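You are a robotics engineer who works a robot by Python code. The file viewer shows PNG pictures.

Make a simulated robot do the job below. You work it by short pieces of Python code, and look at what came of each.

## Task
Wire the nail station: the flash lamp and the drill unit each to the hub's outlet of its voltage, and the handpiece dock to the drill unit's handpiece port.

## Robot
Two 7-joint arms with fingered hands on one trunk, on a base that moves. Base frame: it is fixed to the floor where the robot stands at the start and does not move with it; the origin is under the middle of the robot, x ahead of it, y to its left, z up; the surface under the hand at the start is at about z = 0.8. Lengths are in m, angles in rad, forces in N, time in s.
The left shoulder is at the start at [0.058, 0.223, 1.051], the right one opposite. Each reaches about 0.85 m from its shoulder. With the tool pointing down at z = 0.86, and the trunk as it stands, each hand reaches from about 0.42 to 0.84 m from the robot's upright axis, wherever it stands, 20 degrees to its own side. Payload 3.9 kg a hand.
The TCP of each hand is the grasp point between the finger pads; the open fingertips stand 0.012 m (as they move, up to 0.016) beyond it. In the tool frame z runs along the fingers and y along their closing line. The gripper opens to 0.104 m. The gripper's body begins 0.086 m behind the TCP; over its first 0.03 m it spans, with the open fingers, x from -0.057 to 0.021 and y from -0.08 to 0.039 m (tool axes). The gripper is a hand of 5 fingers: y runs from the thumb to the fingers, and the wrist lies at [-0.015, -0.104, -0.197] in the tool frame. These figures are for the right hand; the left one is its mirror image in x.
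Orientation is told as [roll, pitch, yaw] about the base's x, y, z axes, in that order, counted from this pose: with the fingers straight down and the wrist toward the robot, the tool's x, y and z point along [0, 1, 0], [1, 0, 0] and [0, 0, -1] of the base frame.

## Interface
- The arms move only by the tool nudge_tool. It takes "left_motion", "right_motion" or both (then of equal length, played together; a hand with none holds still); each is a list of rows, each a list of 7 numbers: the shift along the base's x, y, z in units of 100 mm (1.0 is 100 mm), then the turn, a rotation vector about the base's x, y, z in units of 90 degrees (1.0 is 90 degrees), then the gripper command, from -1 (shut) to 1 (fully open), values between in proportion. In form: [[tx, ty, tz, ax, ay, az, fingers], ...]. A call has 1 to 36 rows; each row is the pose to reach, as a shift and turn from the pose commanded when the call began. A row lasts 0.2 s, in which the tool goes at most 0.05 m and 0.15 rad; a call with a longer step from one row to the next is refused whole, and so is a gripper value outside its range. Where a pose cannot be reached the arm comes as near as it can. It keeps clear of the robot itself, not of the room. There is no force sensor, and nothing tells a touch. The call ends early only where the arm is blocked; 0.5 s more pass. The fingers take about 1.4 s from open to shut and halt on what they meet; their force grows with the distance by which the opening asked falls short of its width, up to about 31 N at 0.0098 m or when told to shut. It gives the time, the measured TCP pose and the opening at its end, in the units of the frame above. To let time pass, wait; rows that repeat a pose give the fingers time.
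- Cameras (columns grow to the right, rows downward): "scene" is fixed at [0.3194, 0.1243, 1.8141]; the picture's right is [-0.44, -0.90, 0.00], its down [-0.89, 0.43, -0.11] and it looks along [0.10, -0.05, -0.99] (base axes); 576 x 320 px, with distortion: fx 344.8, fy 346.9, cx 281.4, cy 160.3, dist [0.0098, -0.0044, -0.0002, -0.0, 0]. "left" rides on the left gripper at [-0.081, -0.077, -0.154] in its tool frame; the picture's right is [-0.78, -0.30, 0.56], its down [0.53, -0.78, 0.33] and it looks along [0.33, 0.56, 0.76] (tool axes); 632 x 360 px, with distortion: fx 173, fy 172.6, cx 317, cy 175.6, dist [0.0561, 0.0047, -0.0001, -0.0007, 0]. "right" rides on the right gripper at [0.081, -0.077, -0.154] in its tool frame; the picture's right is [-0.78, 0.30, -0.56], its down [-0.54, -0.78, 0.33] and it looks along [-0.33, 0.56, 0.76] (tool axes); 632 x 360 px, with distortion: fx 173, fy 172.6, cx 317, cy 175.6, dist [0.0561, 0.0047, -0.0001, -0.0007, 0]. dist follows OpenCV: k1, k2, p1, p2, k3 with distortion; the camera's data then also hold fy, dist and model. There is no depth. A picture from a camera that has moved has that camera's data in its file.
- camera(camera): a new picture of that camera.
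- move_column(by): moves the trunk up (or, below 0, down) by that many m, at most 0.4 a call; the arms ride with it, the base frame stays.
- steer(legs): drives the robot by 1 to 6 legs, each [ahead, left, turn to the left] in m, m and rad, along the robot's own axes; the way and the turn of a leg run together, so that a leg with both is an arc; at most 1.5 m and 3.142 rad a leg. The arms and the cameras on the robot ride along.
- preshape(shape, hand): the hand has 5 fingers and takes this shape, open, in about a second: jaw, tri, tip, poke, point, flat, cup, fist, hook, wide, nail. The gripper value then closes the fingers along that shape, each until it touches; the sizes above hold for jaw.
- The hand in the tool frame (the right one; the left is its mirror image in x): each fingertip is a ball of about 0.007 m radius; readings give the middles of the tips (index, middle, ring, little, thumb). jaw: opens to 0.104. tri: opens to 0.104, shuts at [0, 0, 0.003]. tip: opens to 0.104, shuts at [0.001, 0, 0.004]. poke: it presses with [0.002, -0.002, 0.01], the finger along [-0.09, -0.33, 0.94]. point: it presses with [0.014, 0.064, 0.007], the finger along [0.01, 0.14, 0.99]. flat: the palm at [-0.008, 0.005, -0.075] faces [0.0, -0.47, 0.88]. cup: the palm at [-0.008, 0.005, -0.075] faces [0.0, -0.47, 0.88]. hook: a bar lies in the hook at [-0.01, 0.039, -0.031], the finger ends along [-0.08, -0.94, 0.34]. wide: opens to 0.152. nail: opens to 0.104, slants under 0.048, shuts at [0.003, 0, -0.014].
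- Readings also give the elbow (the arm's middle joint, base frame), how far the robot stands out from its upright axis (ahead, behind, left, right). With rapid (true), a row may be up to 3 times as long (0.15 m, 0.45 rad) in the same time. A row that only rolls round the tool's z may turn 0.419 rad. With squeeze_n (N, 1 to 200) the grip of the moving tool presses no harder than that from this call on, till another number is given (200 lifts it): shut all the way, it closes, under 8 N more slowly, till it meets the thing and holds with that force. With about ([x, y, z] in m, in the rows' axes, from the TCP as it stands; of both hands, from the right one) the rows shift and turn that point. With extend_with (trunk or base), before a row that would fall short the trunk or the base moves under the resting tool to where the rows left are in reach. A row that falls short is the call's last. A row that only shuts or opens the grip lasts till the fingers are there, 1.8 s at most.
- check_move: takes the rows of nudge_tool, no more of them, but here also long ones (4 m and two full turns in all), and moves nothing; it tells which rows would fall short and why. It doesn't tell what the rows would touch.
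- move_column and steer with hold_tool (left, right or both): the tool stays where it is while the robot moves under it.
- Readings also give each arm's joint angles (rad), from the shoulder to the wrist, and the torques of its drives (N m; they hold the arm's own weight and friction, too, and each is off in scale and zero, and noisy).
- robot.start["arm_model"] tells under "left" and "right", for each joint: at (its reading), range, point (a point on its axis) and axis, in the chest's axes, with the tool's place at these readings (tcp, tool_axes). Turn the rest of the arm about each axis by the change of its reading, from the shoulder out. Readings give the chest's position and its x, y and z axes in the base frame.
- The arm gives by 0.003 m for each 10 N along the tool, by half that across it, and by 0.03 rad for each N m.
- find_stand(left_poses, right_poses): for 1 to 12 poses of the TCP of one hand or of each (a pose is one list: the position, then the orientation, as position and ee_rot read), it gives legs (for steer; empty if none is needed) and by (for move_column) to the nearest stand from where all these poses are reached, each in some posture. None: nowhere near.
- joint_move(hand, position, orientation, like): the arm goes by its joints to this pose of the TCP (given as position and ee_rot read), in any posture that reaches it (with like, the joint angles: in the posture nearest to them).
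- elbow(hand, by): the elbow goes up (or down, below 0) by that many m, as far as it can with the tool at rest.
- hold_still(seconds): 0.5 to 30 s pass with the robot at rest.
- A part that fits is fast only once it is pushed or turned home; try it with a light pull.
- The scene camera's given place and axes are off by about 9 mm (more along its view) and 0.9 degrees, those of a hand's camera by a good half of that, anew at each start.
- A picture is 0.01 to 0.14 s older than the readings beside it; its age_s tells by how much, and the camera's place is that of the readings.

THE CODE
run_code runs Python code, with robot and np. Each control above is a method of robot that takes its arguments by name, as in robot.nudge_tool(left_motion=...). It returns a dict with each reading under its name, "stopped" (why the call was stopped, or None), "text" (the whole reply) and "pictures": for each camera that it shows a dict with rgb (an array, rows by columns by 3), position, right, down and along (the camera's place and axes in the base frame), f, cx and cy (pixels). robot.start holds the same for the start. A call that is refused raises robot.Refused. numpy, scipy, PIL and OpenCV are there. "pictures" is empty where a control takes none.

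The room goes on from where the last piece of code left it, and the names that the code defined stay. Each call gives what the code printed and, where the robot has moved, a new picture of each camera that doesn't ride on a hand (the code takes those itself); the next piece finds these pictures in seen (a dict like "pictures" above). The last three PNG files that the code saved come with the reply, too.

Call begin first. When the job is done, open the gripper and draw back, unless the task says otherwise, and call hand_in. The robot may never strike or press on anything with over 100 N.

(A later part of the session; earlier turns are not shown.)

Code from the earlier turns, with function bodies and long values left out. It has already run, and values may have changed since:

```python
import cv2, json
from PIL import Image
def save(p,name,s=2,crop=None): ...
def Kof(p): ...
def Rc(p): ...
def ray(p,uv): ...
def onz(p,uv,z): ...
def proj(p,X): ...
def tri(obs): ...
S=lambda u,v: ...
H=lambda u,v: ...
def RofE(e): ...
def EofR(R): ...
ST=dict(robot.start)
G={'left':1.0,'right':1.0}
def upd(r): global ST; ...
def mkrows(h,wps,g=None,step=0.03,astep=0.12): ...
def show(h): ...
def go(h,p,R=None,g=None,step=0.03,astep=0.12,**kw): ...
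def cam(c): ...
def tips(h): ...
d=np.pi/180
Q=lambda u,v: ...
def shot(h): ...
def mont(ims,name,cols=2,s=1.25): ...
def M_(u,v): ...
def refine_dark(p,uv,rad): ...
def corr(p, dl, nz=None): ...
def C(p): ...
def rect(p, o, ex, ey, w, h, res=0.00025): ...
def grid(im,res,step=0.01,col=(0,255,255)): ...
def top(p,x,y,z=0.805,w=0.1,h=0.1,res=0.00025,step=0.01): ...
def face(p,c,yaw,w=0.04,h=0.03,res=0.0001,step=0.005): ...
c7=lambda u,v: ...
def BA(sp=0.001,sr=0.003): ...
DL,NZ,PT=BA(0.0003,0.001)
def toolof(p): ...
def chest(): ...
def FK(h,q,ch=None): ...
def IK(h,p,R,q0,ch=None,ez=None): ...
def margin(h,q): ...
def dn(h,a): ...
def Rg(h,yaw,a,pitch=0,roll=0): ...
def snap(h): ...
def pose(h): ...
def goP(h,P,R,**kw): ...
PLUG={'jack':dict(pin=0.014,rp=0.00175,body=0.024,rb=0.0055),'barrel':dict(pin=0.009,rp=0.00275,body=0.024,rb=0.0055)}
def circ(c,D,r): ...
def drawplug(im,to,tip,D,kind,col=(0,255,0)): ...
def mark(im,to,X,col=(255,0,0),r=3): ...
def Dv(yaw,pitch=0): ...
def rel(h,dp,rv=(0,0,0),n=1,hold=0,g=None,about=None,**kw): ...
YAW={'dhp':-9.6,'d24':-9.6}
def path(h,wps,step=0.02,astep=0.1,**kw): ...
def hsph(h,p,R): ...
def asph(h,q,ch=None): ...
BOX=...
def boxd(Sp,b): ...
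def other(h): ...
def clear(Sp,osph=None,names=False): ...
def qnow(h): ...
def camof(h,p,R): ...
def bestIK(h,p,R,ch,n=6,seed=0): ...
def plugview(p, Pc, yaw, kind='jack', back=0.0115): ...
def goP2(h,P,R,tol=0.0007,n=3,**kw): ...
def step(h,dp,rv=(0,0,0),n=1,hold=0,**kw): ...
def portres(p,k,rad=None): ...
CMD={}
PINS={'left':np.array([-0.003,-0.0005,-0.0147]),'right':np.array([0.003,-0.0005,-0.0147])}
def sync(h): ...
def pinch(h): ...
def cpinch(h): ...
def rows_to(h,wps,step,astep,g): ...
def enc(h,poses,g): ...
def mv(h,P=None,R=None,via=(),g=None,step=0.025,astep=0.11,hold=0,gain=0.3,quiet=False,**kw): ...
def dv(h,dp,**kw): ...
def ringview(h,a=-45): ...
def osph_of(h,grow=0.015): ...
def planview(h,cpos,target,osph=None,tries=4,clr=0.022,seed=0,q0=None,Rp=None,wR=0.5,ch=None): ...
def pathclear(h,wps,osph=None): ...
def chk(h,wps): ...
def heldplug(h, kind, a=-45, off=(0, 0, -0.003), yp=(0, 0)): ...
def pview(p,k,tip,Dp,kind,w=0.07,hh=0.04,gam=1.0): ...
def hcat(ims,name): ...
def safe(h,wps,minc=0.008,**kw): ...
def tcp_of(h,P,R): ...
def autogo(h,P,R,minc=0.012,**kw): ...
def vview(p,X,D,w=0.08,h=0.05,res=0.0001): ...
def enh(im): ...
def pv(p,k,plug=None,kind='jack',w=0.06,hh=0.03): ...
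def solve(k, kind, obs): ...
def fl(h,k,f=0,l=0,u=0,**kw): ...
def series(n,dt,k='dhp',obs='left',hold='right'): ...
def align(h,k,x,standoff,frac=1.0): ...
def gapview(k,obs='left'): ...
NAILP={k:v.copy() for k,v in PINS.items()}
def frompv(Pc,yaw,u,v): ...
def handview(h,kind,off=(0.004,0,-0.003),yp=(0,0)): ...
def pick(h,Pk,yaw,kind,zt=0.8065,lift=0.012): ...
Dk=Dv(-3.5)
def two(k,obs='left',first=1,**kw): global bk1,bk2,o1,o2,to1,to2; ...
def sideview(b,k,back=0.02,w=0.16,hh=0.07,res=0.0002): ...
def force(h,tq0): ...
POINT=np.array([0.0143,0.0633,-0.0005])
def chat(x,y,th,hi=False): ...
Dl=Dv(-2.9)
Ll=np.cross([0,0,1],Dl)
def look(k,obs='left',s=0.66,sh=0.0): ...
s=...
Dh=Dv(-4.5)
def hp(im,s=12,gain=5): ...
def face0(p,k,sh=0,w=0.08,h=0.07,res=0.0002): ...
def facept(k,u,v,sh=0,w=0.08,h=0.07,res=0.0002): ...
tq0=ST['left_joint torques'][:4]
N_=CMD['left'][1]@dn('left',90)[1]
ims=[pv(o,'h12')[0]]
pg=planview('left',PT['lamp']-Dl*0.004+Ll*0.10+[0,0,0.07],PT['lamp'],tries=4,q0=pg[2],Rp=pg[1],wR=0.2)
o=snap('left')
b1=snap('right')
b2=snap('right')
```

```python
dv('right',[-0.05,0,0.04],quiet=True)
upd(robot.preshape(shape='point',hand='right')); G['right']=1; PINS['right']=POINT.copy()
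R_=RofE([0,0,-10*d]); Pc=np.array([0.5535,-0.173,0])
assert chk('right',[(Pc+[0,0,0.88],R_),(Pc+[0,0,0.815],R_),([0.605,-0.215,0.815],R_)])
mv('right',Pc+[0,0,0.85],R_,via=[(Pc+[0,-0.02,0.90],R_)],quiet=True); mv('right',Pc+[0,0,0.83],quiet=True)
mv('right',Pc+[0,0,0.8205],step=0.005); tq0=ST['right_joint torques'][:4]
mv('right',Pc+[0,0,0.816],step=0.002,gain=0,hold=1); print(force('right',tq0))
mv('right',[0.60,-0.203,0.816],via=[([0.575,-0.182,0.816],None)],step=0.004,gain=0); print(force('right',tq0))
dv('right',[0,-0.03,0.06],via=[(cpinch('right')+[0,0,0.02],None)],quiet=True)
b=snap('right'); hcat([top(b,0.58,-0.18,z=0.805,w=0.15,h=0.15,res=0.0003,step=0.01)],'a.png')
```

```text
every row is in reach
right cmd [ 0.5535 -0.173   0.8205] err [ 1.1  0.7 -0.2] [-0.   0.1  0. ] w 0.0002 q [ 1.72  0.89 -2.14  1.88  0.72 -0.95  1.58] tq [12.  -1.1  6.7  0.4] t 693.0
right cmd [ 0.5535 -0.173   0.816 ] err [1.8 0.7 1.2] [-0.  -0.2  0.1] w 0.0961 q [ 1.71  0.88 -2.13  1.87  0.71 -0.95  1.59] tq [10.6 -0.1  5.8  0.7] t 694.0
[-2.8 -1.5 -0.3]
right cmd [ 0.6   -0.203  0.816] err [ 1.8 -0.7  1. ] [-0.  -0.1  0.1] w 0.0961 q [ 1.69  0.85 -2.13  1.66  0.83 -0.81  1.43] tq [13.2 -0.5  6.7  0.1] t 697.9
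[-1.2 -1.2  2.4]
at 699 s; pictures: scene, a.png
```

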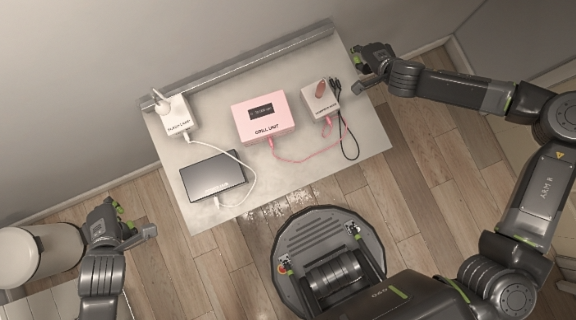

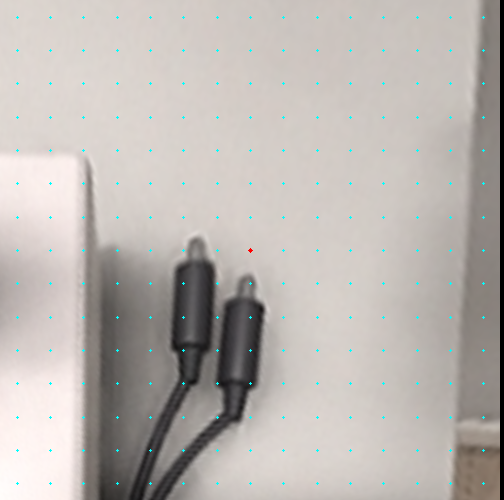

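```python
Pc=np.array([0.5595,-0.1712,0])
mv('right',Pc+[0,0,0.84],via=[(Pc+[0,0,0.87],None)],quiet=True); mv('right',Pc+[0,0,0.825],quiet=True)
mv('right',Pc+[0,0,0.819],step=0.005); tq0=ST['right_joint torques'][:4]
mv('right',Pc+[0,0,0.813],step=0.002,gain=0,hold=1); print(force('right',tq0))
mv('right',Pc+[-0.002,-0.007,0.8085],step=0.002,gain=0,hold=1); print(force('right',tq0))
mv('right',Pc+[-0.006,-0.033,0.8085],step=0.004,gain=0); print(force('right',tq0))
dv('right',[0.02,-0.05,0.06],via=[(cpinch('right')+[0,0.003,0.025],None)],quiet=True)
b=snap('right'); hcat([top(b,0.56,-0.19,z=0.805,w=0.15,h=0.15,res=0.0003,step=0.01)],'a.png')
```

```text
right cmd [ 0.5595 -0.1712  0.819 ] err [ 0.4 -0.8 -0.1] [0.  0.1 0.1] w 0.0961 q [ 1.68  0.87 -2.11  1.84  0.72 -0.94  1.57] tq [11.8  0.1  6.6  0.4] t 701.9
right cmd [ 0.5595 -0.1712  0.813 ] err [0.1 3.1 2.2] [ 0.1 -0.7  0.3] w 0.0 q [ 1.66  0.87 -2.11  1.84  0.69 -0.94  1.59] tq [10.1  0.8  4.8 -0.1] t 703.2
[ 0.2 -1.3 -3.4]
right cmd [ 0.5575 -0.1782  0.8085] err [1.  3.4 7.5] [ 0.1 -1.4  0.4] w 0.0 q [ 1.65  0.89 -2.11  1.84  0.66 -0.92  1.59] tq [7.4 1.1 2.8 0.2] t 704.6
[-1.1 -1.8 -7.4]
right cmd [ 0.5535 -0.2042  0.8085] err [-1.2  0.3  1. ] [-0. -0. -0.] w 0.096 q [ 1.67  0.95 -2.14  1.84  0.69 -0.88  1.54] tq [12.3 -0.8  6.6  0.6] t 706.6
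[ 1.3  1.2 -0.6]
at 708 s; pictures: scene, a.png
```

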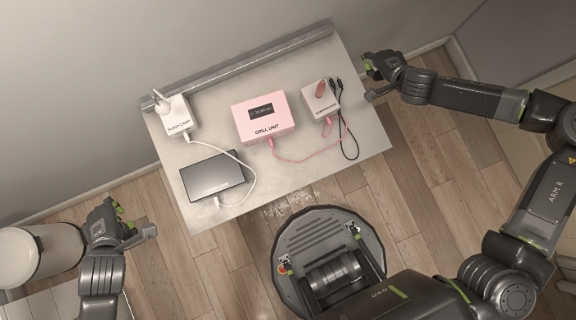

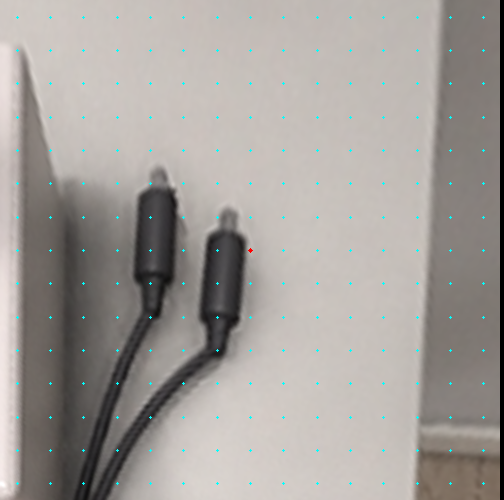

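```python
mv('right',[0.582,-0.1765,0.83],via=[([0.582,-0.18,0.868],None)],quiet=True)
mv('right',[0.582,-0.1762,0.8085],step=0.005,gain=0)
mv('right',[0.552,-0.207,0.8085],via=[([0.566,-0.1757,0.8085],None),([0.556,-0.178,0.8085],None)],step=0.003,gain=0)
dv('right',[0.03,-0.05,0.06],via=[(cpinch('right')+[0,0.003,0.025],None)],quiet=True)
b=snap('right'); hcat([top(b,0.56,-0.19,z=0.805,w=0.15,h=0.15,res=0.0003,step=0.01)],'a.png')
```

```text
right cmd [ 0.582  -0.1762  0.8085] err [-1.6 -0.3  0.5] [ 0.  -0.1 -0.1] w 0.096 q [ 1.66  0.82 -2.12  1.73  0.74 -0.88  1.54] tq [12.9 -0.7  6.8  0.2] t 710.8
right cmd [ 0.552  -0.207   0.8085] err [ 0.3 -0.4  2. ] [ 0.  -0.   0.1] w 0.096 q [ 1.66  0.95 -2.14  1.83  0.68 -0.87  1.53] tq [11.9 -0.   6.4  0.4] t 715.1
at 717 s; pictures: scene, a.png
```

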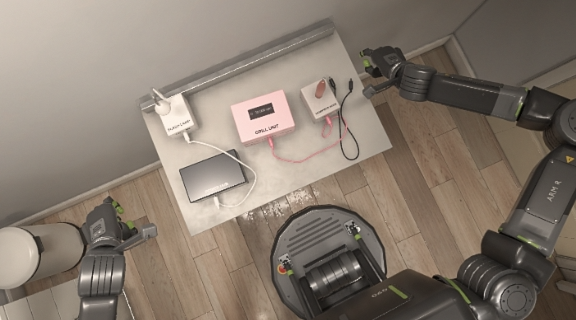

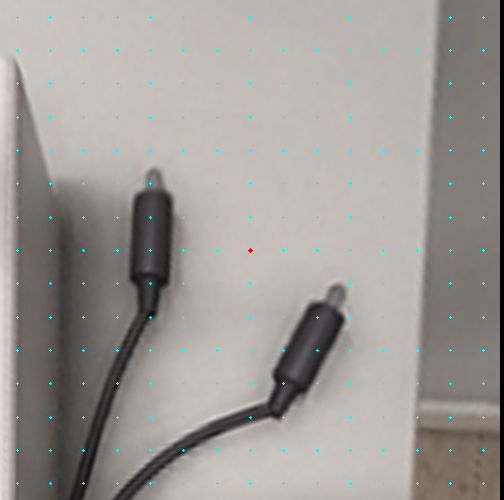

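```python
autogo('right',np.array([0.42,-0.25,1.02]),RofE([0,-5*d,15*d]),quiet=True)
upd(robot.preshape(shape='nail',hand='right')); G['right']=1; PINS['right']=NAILP['right'].copy(); mv('right',g=-0.9,quiet=True)
mv('left',[0.40,0.45,1.03],g=-0.62,quiet=True)
upd(robot.steer(legs=[[-0.02,-0.41,0]])); sync('left');sync('right'); print(ST['robot x, y, heading'],ST['stands out'],cpinch('left'),cpinch('right'))
Pw=np.array([0.5306,-0.208,0.805]); Rk=Rg('left',-27,90)
w_=[([0.41,-0.20,1.0],Rg('left',-55,90)),([0.52,-0.22,0.92],Rk),(Pw+[-0.003,0,0.05],Rk)]
chk('left',w_+[(Pw,Rk)])
safe('left',w_); mv('left',gain=0.5)
print(clear(asph('left',qnow('left')),None,True))
a=snap('left'); hcat([plugview(a,Pw,-27,'barrel'),a['rgb']],'a.png')
```

```text
via [0. 0. 0.] 0 clear 0.069
[-0.0426, -0.3382, 0.004] [0.481, 0.382, 0.614, 0.619] [0.3763 0.0333 1.0315] [ 0.3427 -0.6958  1.0299]
every row is in reach
path clearance {'dock': (0.024, 3)}
every row is in reach
left cmd [ 0.5276 -0.208   0.855 ] err [ 3.1 -2.3 -0.2] [-0.   0.1 -0.2] w 0.0205 q [ 1.52  0.25 -1.8   1.28  1.02 -1.67  2.19] tq [22.8 -0.2  6.2  0.8] t 731.7
left cmd [ 0.5285 -0.2087  0.8549] err [1.9 0.1 0.5] [-0.   0.1 -0.1] w 0.0205 q [ 1.52  0.26 -1.8   1.29  1.01 -1.67  2.19] tq [22.3 -0.3  6.3  0.6] t 732.8
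{'dock': (0.027, 3)}
at 733 s; pictures: scene, a.png
```

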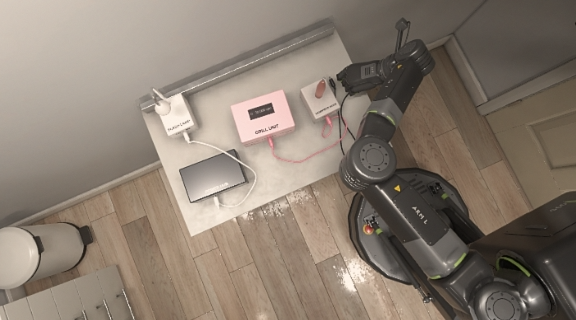

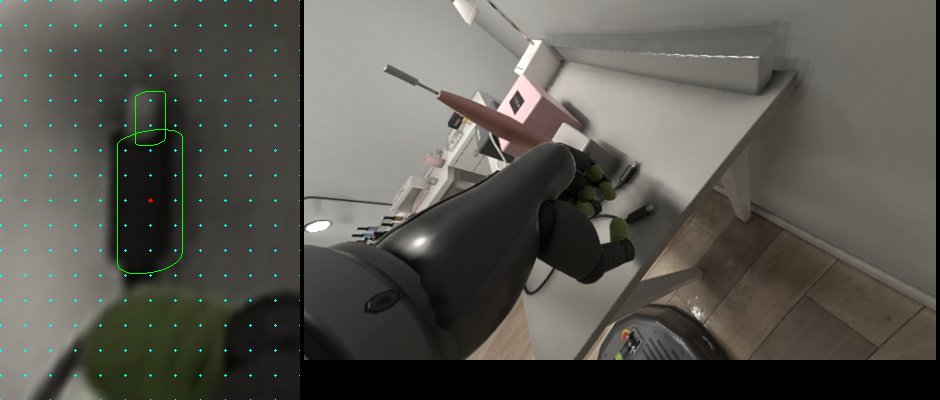

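```python
def handview(h,kind,off=(0.004,0,-0.003),yp=(0,0)):
    p=snap(h); tp,R=p['T']; dt,nt=dn(h,90); D=R@dt;N=R@nt;L=np.cross(N,D); P0=tp+R@PINS[h]; g=PLUG[kind]
    c=P0+D*off[0]+L*off[1]+N*off[2]
    im,to,bk,_=vview(p,P0+D*0.008,D,0.055,0.034,0.00014); im=enh(im); drawplug(im,to,c+D*(g['pin']+g['body']/2),D,kind)
    cv2.putText(im,f"t{ST['t']:.0f} w{ST[h+'_grip_width']*1000:.1f}",(2,14),0,0.5,(255,255,0),1); return im
Pk=frompv(Pw,-27,140,220); print(Pk)
pick('left',Pk,-28,'barrel',lift=0.012)
```

```text
[ 0.5279 -0.2044  0.805 ]
left cmd [ 0.5279 -0.2044  0.812 ] err [-0.7  0.  -0.7] [-0.  -0.1 -0.1] w 0.0205 q [ 1.45  0.24 -1.84  1.25  0.96 -1.59  2.21] tq [22.6 -0.2  5.8  1.2] t 734.7
left cmd [ 0.5279 -0.2044  0.8065] err [-0.3 -0.3  2.6] [ 0.1 -0.2 -0. ] w 0.0209 q [ 1.44  0.24 -1.84  1.23  0.96 -1.58  2.21] tq [19.9 -1.1  5.1  1. ] t 735.3
left nail 0.0209 [[-0.003, 0.0173, -0.0137], [0.008, -0.0037, -0.0477], [0.0249, -0.007, -0.055], [0.0356, -0.0079, -0.0622], [-0.0031, -0.0183, -0.0155]]
left cmd [ 0.5279 -0.2044  0.8185] err [ 0.7 -0.2 -0.8] [-0. -0. -0.] w 0.0082 q [ 1.46  0.25 -1.83  1.25  0.96 -1.6   2.2 ] tq [23.  -0.4  6.3  1.3] t 737.0
left nail 0.0082 [[-0.0039, 0.0101, -0.0139], [0.0079, -0.0041, -0.0554], [0.0248, -0.0066, -0.0619], [0.0358, -0.0067, -0.0679], [-0.002, -0.0129, -0.0161]]
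at 737 s; pictures: scene, a.png
```

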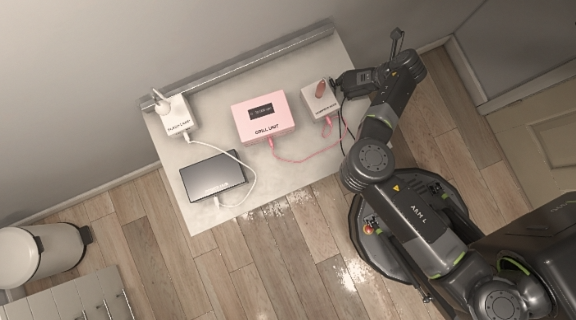

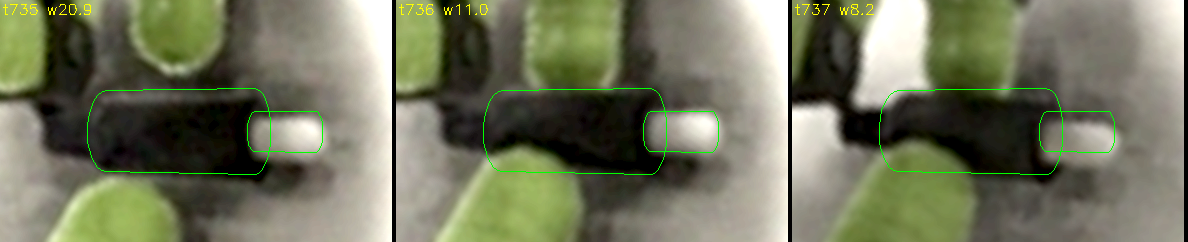

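```python
import inspect
show()
s=cam('scene')
from PIL import Image
Image.fromarray(s['rgb']).resize((1728,960),Image.LANCZOS).save('a.png')
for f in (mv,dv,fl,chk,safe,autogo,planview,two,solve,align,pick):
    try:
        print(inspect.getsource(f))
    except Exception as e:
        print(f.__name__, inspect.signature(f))
print(PT); print(YAW); print(BOX)
```

```text
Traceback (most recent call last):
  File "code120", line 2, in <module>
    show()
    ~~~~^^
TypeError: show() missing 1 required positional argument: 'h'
at 737 s; pictures: none, as the robot has not moved
```

```python
show('left');show('right')
s=cam('scene')
from PIL import Image
Image.fromarray(s['rgb']).resize((1728,960),Image.LANCZOS).save('a.png')
print(PT); print(YAW); print(BOX)
```

```text
left p [ 0.5234 -0.2024  0.8034] e [-0.001 -0.001  1.079] w 0.0082 q [1.456, 0.25, -1.833, 1.251, 0.965, -1.599, 2.199] elb [0.2976, -0.0505, 1.1023] t 737.0
right p [ 0.3449 -0.696   1.014 ] e [ 0.005 -0.089  0.265] w 0.0057 q [2.11, 1.677, -1.868, 2.239, 1.412, -1.054, 0.36] elb [-0.0289, -0.8865, 1.1478] t 737.0
{'d24': array([0.5018, 0.1374, 0.8291]), 'dhp': array([0.4931, 0.0862, 0.829 ]), 'dpe': array([0.4844, 0.035 , 0.8289]), 'dock': array([ 0.4781, -0.0874,  0.8292]), 'h9': array([0.4112, 0.2226, 0.829 ]), 'h24': array([0.4139, 0.2602, 0.829 ]), 'h12': array([0.4165, 0.2981, 0.829 ]), 'h5': array([0.4191, 0.3355, 0.829 ]), 'hptip': array([ 0.5296, -0.0919,  0.9993]), 'neck': array([0.6931, 0.2942, 0.87  ]), 'lampFR': array([0.6082, 0.2599, 0.8618]), 'lampFL': array([0.612 , 0.3376, 0.8629]), 'lampBR': array([0.7034, 0.2541, 0.8643]), 'hubFR': array([0.4794, 0.1984, 0.8686]), 'hubBR': array([0.5735, 0.1875, 0.8688]), 'hubFL': array([0.4976, 0.3579, 0.8676]), 'hubBL': array([0.5914, 0.3475, 0.8702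]), 'drFL': array([0.5032, 0.161 , 0.8878]), 'drFR': array([0.476 , 0.0124, 0.8898]), 'drBL': array([0.608 , 0.1438, 0.8895]), 'drBR': array([ 0.5793, -0.0044,  0.8921]), 'hubFRb': array([0.4796, 0.1988, 0.801 ]), 'drFRb': array([0.4809, 0.0115, 0.7987]), 'lamp': array([0.6221, 0.2987, 0.829 ])}
{'dhp': -9.6, 'd24': -9.6, 'dock': -3.5, 'lamp': -2.9, 'h12': -4.5, 'h24': -4.5, 'h9': -4.5, 'h5': -4.5}
{'table': ([0.535, 0.08, 0.77], [0.2, 0.335, 0.03], 0), 'wall': ([0.83, 0, 1.0], [0.1, 2, 1], 0), 'upstand': ([0.725, 0.08, 0.82], [0.012, 0.335, 0.03], 0), 'hub': ([0.467, 0.274, 0.835], [0.05, 0.081, 0.036], -4.5), 'drill': ([0.547, 0.077, 0.845], [0.053, 0.076, 0.046], -9.6), 'dock': ([0.524, -0.09, 0.835], [0.048, 0.04, 0.036], -3.5), 'handpiece': ([0.536, -0.092, 0.93], [0.022, 0.022, 0.08], 0), 'lamp': ([np.float64(0.671), np.float64(0.297), np.float64(0.833)], [0.05, 0.04, 0.033], -2.9), 'lamphead': ([np.float64(0.675), np.float64(0.295), np.float64(0.985)], [0.042, 0.025, 0.035], 0), 'neck': ([np.float64(0.708), np.float64(0.294), np.float64(0.92)], [0.006, 0.006, 0.06], 0), 'plugA': ([0.468, 0.091, 0.824], [0.027, 0.008, 0.012], -9.6), 'plugB': ([0.452, -0.086, 0.824], [0.027, 0.008, 0.012], -3.5), 'plugL': ([0.598, 0.3, 0.829], [0.025, 0.008, 0.008], -2.9), 'wcord': ([0.385, 0.195, 0.835], [0.03, 0.012, 0.035], 0), 'plugW': ([0.395, 0.3, 0.826], [0.025, 0.008, 0.01], -4.5), 'wcord2': ([0.52, 0.26, 0.85], [0.07, 0.012, 0.028], 30)}
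at 737 s; pictures: a.png
```

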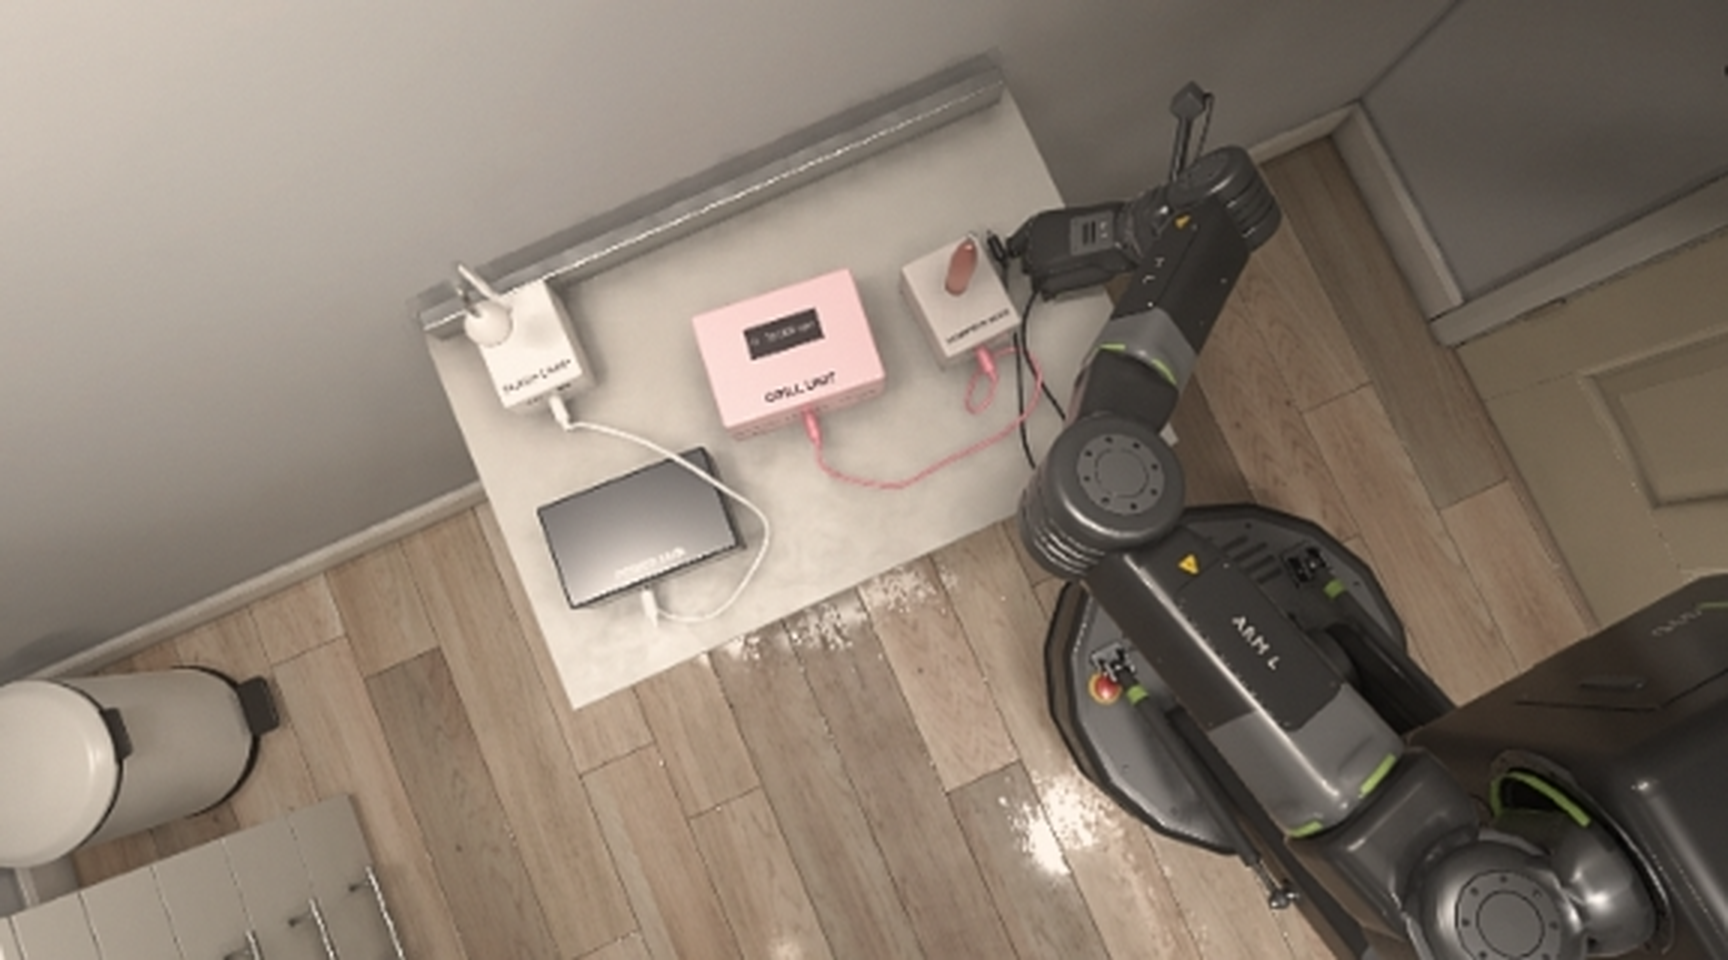

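```python
p=snap('left')
Image.fromarray(p['rgb']).resize((1896,1080),Image.LANCZOS).save('a.png')
print(pinch('left'), cpinch('left'), PINS, G)
print(Dk if 'Dk' in globals() else None)
t=top(s,0.45,-0.1,z=0.803,w=0.36,h=0.36,res=0.0004,step=0.05)
print(type(t))
try:
    t.save('b.png')
except Exception as e:
    Image.fromarray(t).save('b.png')
```

```text
[ 0.5286 -0.2046  0.8177] [ 0.5279 -0.2044  0.8185] {'left': array([-0.003 , -0.0005, -0.0147]), 'right': array([ 0.003 , -0.0005, -0.0147])} {'left': -1, 'right': -0.9}
[ 0.9981 -0.061   0.    ]
<class 'numpy.ndarray'>
at 737 s; pictures: a.png, b.png
```

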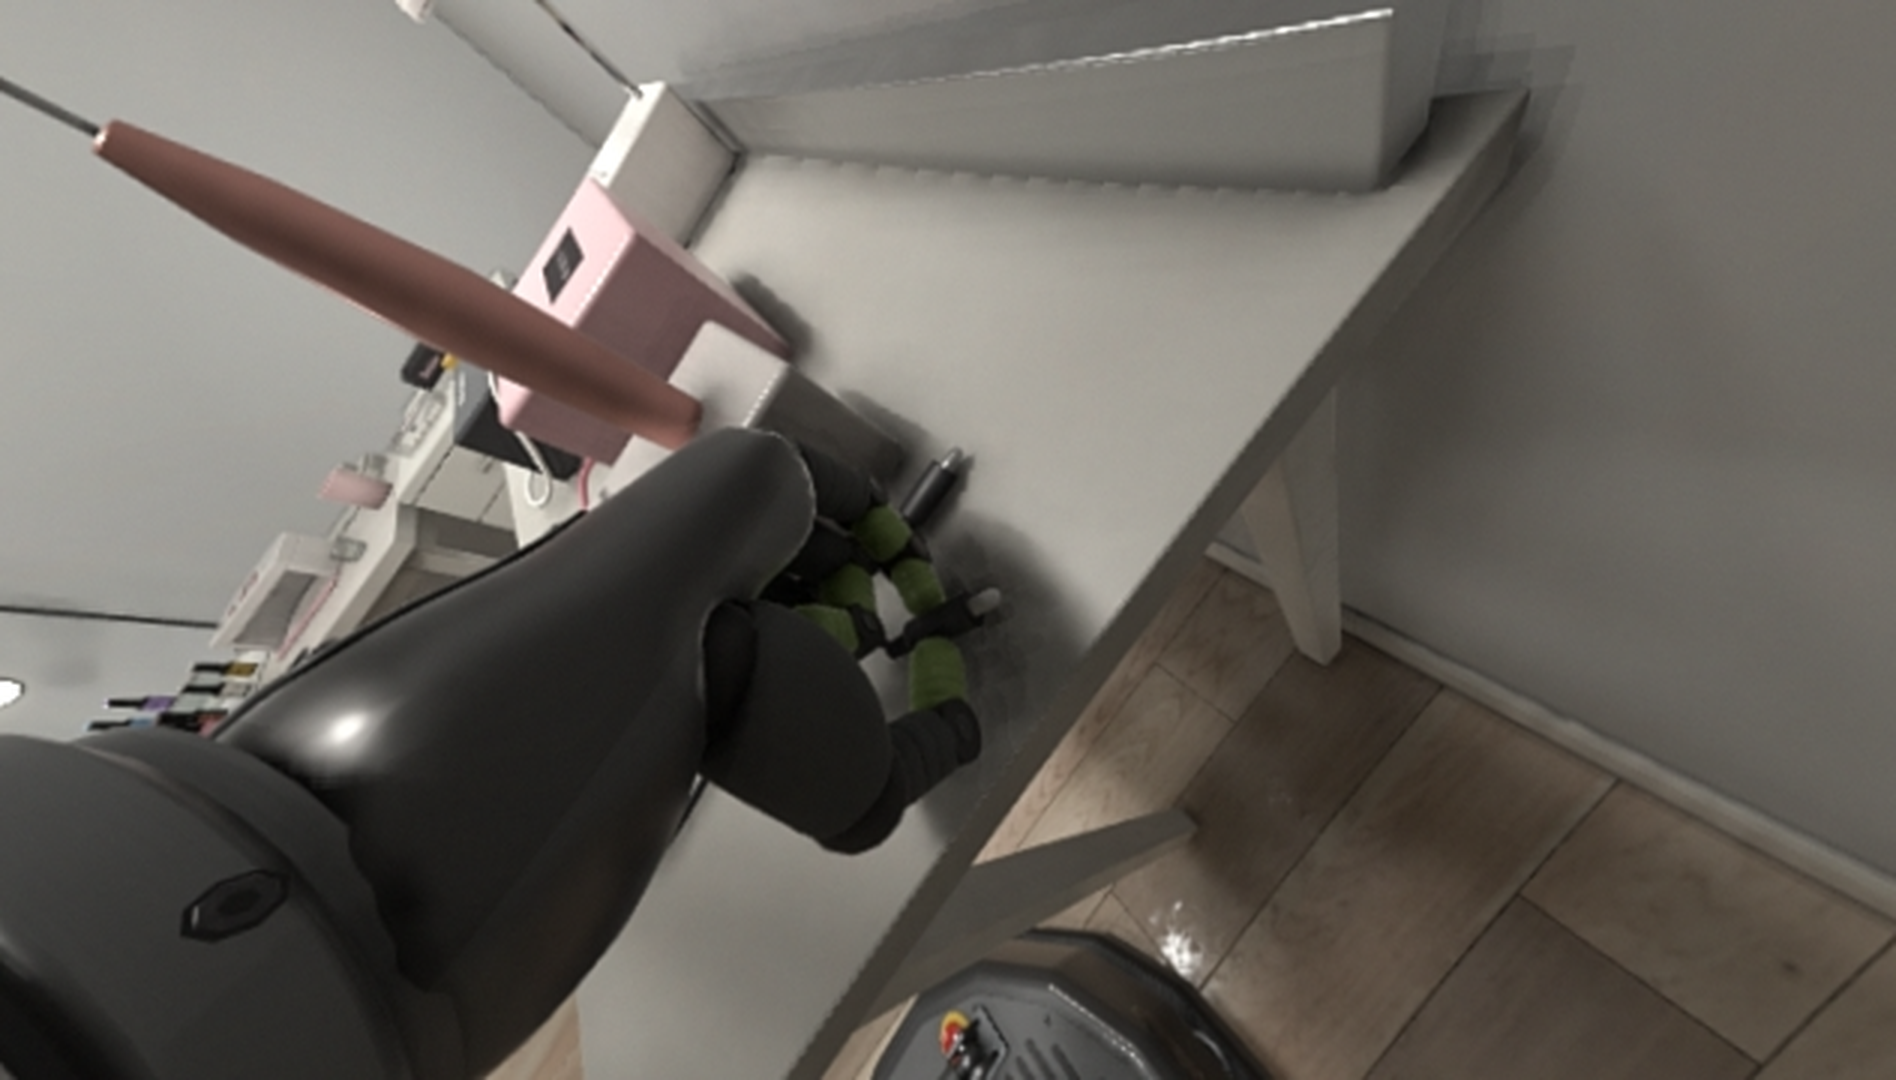

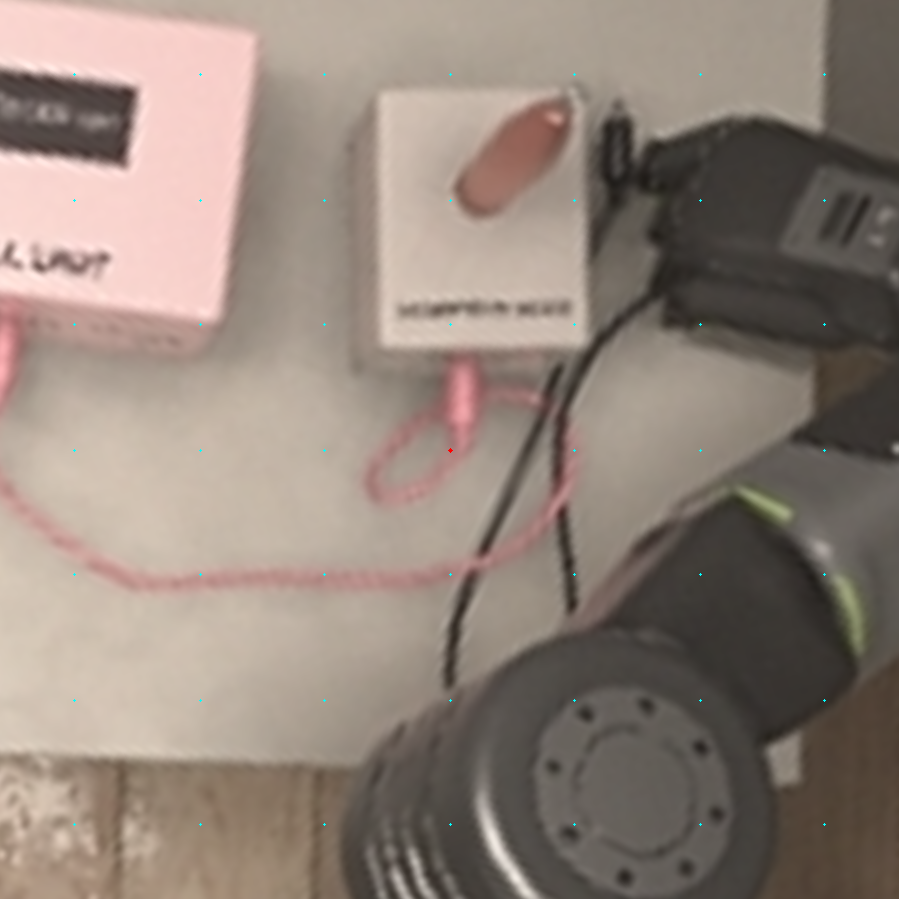

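```python
Rk=CMD['left'][1] if isinstance(CMD['left'],(tuple,list)) else None
print(type(CMD['left']), CMD['left'])
R0=Rg('left',-28,90)
wps=[(np.array([0.52,-0.205,0.90]),R0),(np.array([0.50,-0.21,0.98]),R0),(np.array([0.49,-0.21,1.06]),R0)]
print(chk('left',wps))
print(pathclear('left',wps))
```

```text
<class 'tuple'> (array([ 0.5255, -0.2026,  0.8038]), array([[-0.8829,  0.4695,  0.    ],
       [ 0.4695,  0.8829, -0.    ],
       [-0.    , -0.    , -1.    ]]))
every row is in reach
True
path clearance {'table': (0.007, 0), 'dock': (0.015, 3)}
0.007
at 737 s; pictures: scene
```

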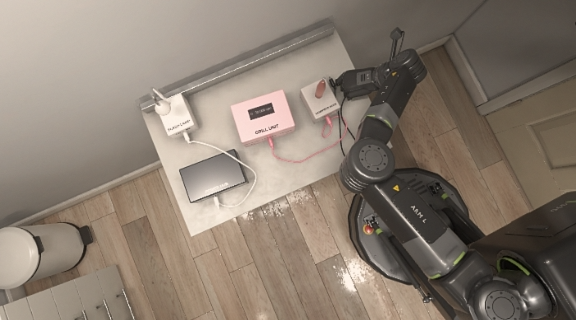

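```python
mv('left',wps[0][0],R0,step=0.012,squeeze_n=8)
mv('left',wps[1][0],R0,step=0.015)
s=cam('scene')
def tp(s,name='b.png',x=0.46,y=-0.08,w=0.36,h=0.36):
    Image.fromarray(top(s,x,y,z=0.803,w=w,h=h,res=0.0004,step=0.05)).save(name)
tp(s)
p=snap('left')
Image.fromarray(p['rgb']).resize((1580,900),Image.LANCZOS).save('a.png')
```

```text
left cmd [ 0.52  -0.205  0.9  ] err [ 0.2 -0.9 -0.8] [-0.  -0.1 -0.1] w 0.0073 q [ 1.59  0.3  -1.77  1.39  1.05 -1.74  2.18] tq [23.  -1.   7.1  0.5] t 739.0
left cmd [ 0.5  -0.21  0.98] err [ 0.3  1.1 -0.2] [-0.1 -0.2 -0.1] w 0.0073 q [ 1.8   0.33 -1.8   1.52  1.23 -1.81  2.21] tq [21.6 -0.5  7.4 -0.4] t 740.7
at 742 s; pictures: scene, b.png, a.png
```

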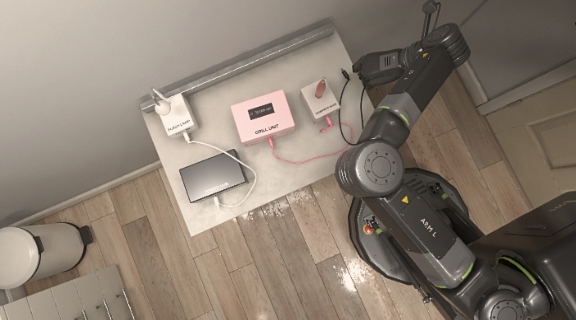

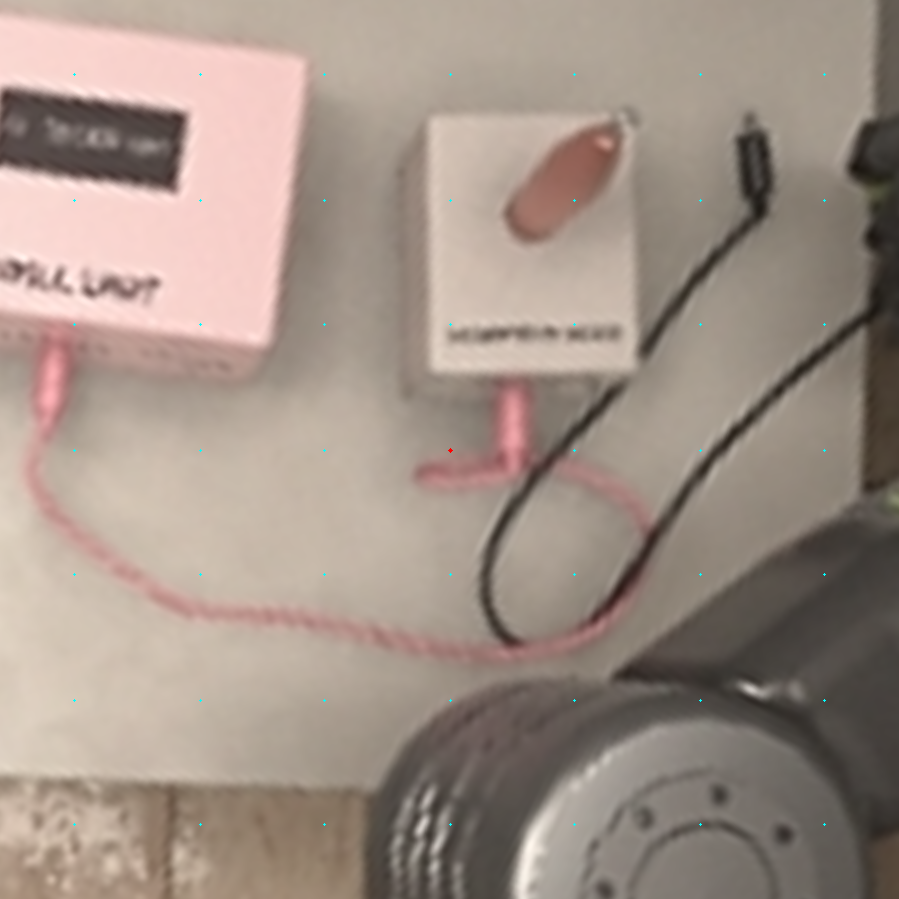

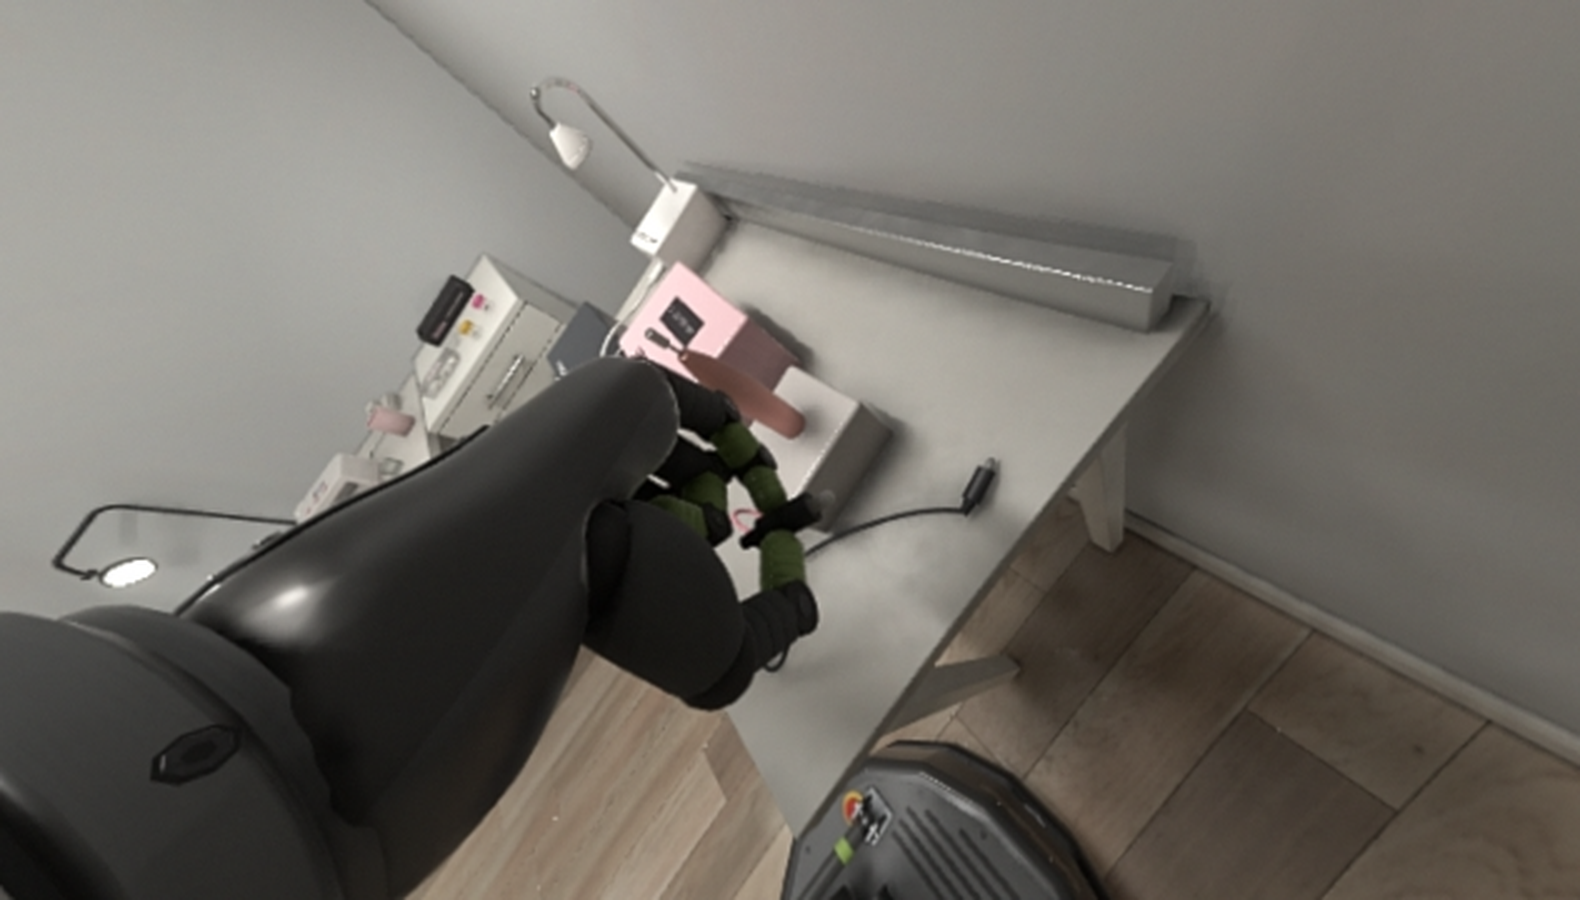

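```python
mv('left',np.array([0.50,-0.21,1.02]),R0,step=0.012)
s=cam('scene'); i1=top(s,0.46,-0.1,z=0.803,w=0.32,h=0.32,res=0.0004,step=0.05)
mv('left',np.array([0.50,-0.21,1.06]),R0,step=0.012)
s=cam('scene'); i2=top(s,0.46,-0.1,z=0.803,w=0.32,h=0.32,res=0.0004,step=0.05)
Image.fromarray(np.hstack([i1,i2])).save('b.png')
p=snap('right')
Image.fromarray(p['rgb']).resize((1580,900),Image.LANCZOS).save('a.png')
```

```text
left cmd [ 0.5  -0.21  1.02] err [ 1.1 -0.4 -1.8] [ 0.  -0.2 -0. ] w 0.0073 q [ 1.92  0.31 -1.86  1.5   1.35 -1.78  2.18] tq [22.4 -0.1  7.2 -0.8] t 743.2
left cmd [ 0.5  -0.21  1.06] err [0.7 0.2 0.3] [-0.  -0.2 -0.2] w 0.0072 q [ 2.02  0.3  -1.88  1.48  1.43 -1.8   2.14] tq [20.6 -0.3  6.8 -1.4] t 744.6
at 745 s; pictures: scene, b.png, a.png
```

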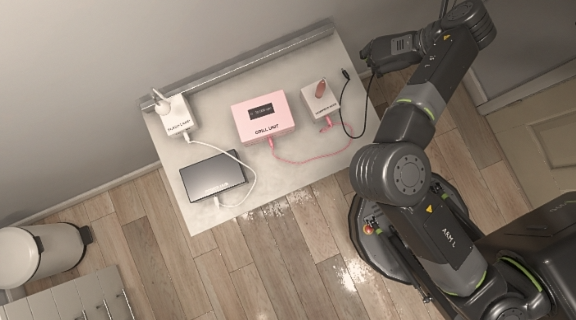

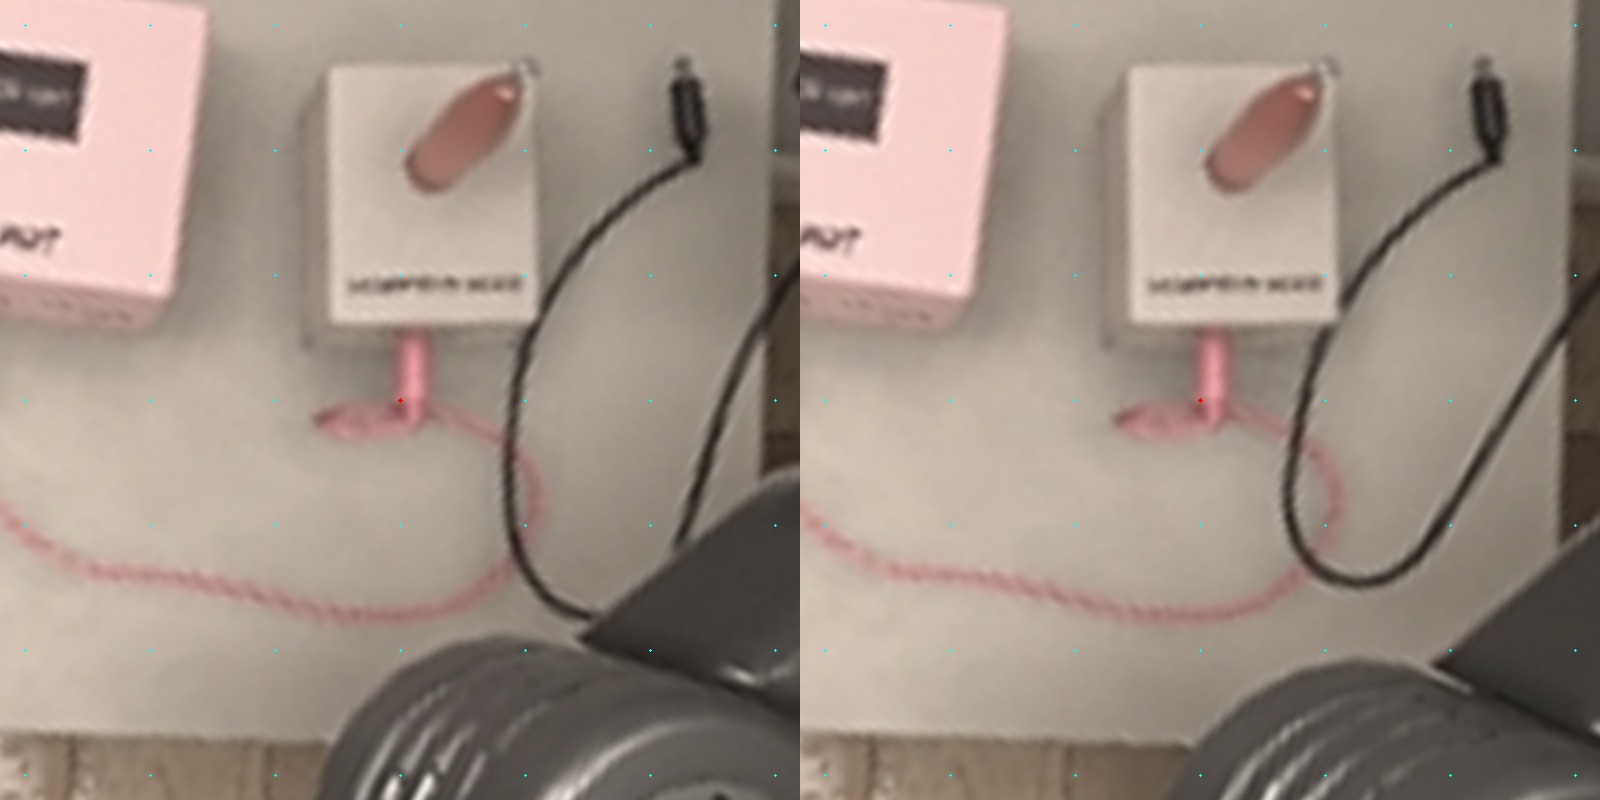

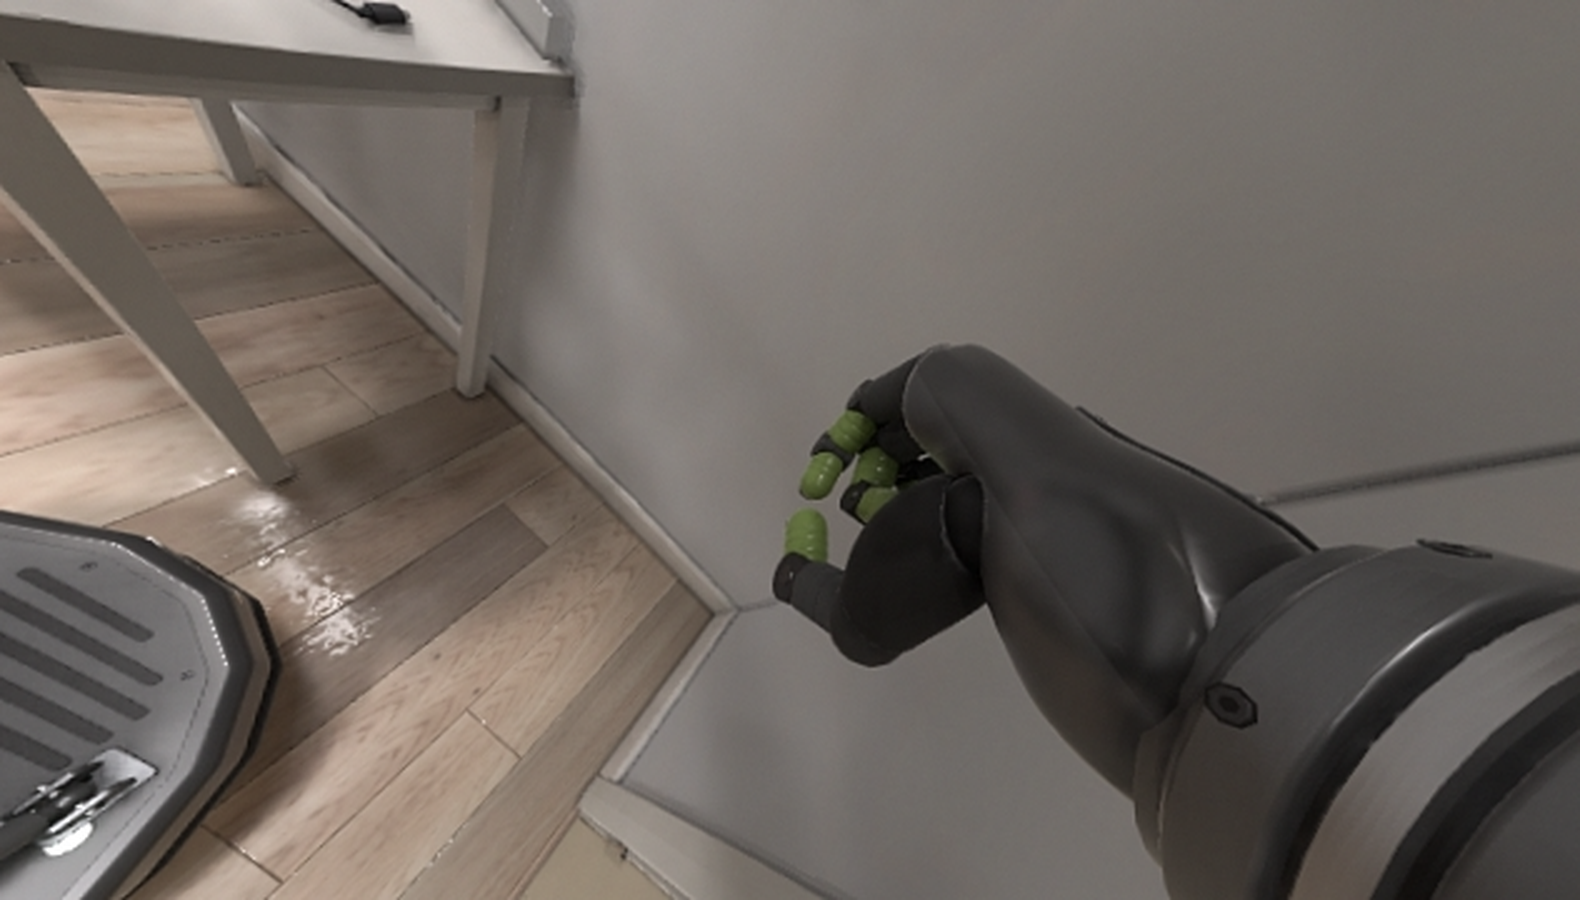

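```python
R1=Rg('left',-15,90,roll=-10)
R2=Rg('left',-9.6,90,roll=-20)
wps=[(np.array([0.45,-0.20,1.03]),R0),(np.array([0.41,-0.13,0.97]),R1),(np.array([0.41,-0.03,0.92]),R2)]
print(chk('left',wps))
print(pathclear('left',wps,osph_of('right')))
for (x,y) in [(-0.05,-0.18),(-0.08,-0.18),(-0.05,-0.12)]:
    try:
        ch=chat(x,y,0,hi=True)
        Pst=PT['d24']-Dv(-9.6)*0.04+[0,0,0.004]
        print(x,y,bestIK('left',Pst-R2@PINS['left'],R2,ch))
    except Exception as e: print(e)
```

```text
every row is in reach
True
path clearance {}
0.03
-0.05 -0.18 [(0.61, array([ 1.63,  0.86, -1.91,  1.56, -1.82,  1.4 , -0.98]), array([0.21, 0.28, 1.14])), (0.61, array([ 1.63,  0.86, -1.91,  1.56,  1.32, -1.4 ,  2.16]), array([0.21, 0.28, 1.14])), (0.61, array([ 1.63,  0.86, -1.91,  1.56,  1.32, -1.4 ,  2.16]), array([0.21, 0.28, 1.14])), (0.61, array([ 1.63,  0.86, -1.91,  1.56, -1.82,  1.4 , -0.98]), array([0.21, 0.28, 1.14])), (0.61, array([ 1.63,  0.86, -1.91,  1.56, -1.82,  1.4 , -0.98]), array([0.21, 0.28, 1.14]))]
-0.08 -0.18 [(0.62, array([ 1.62,  0.79, -1.9 ,  1.41, -1.79,  1.38, -1.05]), array([0.19, 0.26, 1.14])), (0.62, array([ 1.62,  0.79, -1.9 ,  1.41,  1.35, -1.38,  2.09]), array([0.19, 0.26, 1.14])), (0.62, array([ 1.62,  0.79, -1.9 ,  1.41,  1.35, -1.38,  2.09]), array([0.19, 0.26, 1.14])), (0.62, array([ 1.62,  0.79, -1.9 ,  1.41, -1.79,  1.38, -1.05]), array([0.19, 0.26, 1.14])), (0.62, array([ 1.62,  0.79, -1.9 ,  1.41, -1.79,  1.38, -1.05]), array([0.19, 0.26, 1.14]))]
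-0.05 -0.12 [(0.59, array([ 1.65,  0.74, -1.93,  1.58, -1.79,  1.42, -0.85]), array([0.23, 0.31, 1.14])), (0.59, array([ 1.65,  0.74, -1.93,  1.58,  1.35, -1.42,  2.29]), array([0.23, 0.31, 1.14])), (0.59, array([ 1.65,  0.74, -1.93,  1.58,  1.35, -1.42,  2.29]), array([0.23, 0.31, 1.14])), (0.59, array([ 1.65,  0.74, -1.93,  1.58, -1.79,  1.42, -0.85]), array([0.23, 0.31, 1.14])), (0.59, array([ 1.65,  0.74, -1.93,  1.58, -1.79,  1.42, -0.85]), array([0.23, 0.31, 1.14])), (0.59, array([ 1.65,  0.74, -1.94,  1.58, -1.79,  1.41, -0.84]), array([0.23, 0.31, 1.14]))]
at 745 s; pictures: scene
```

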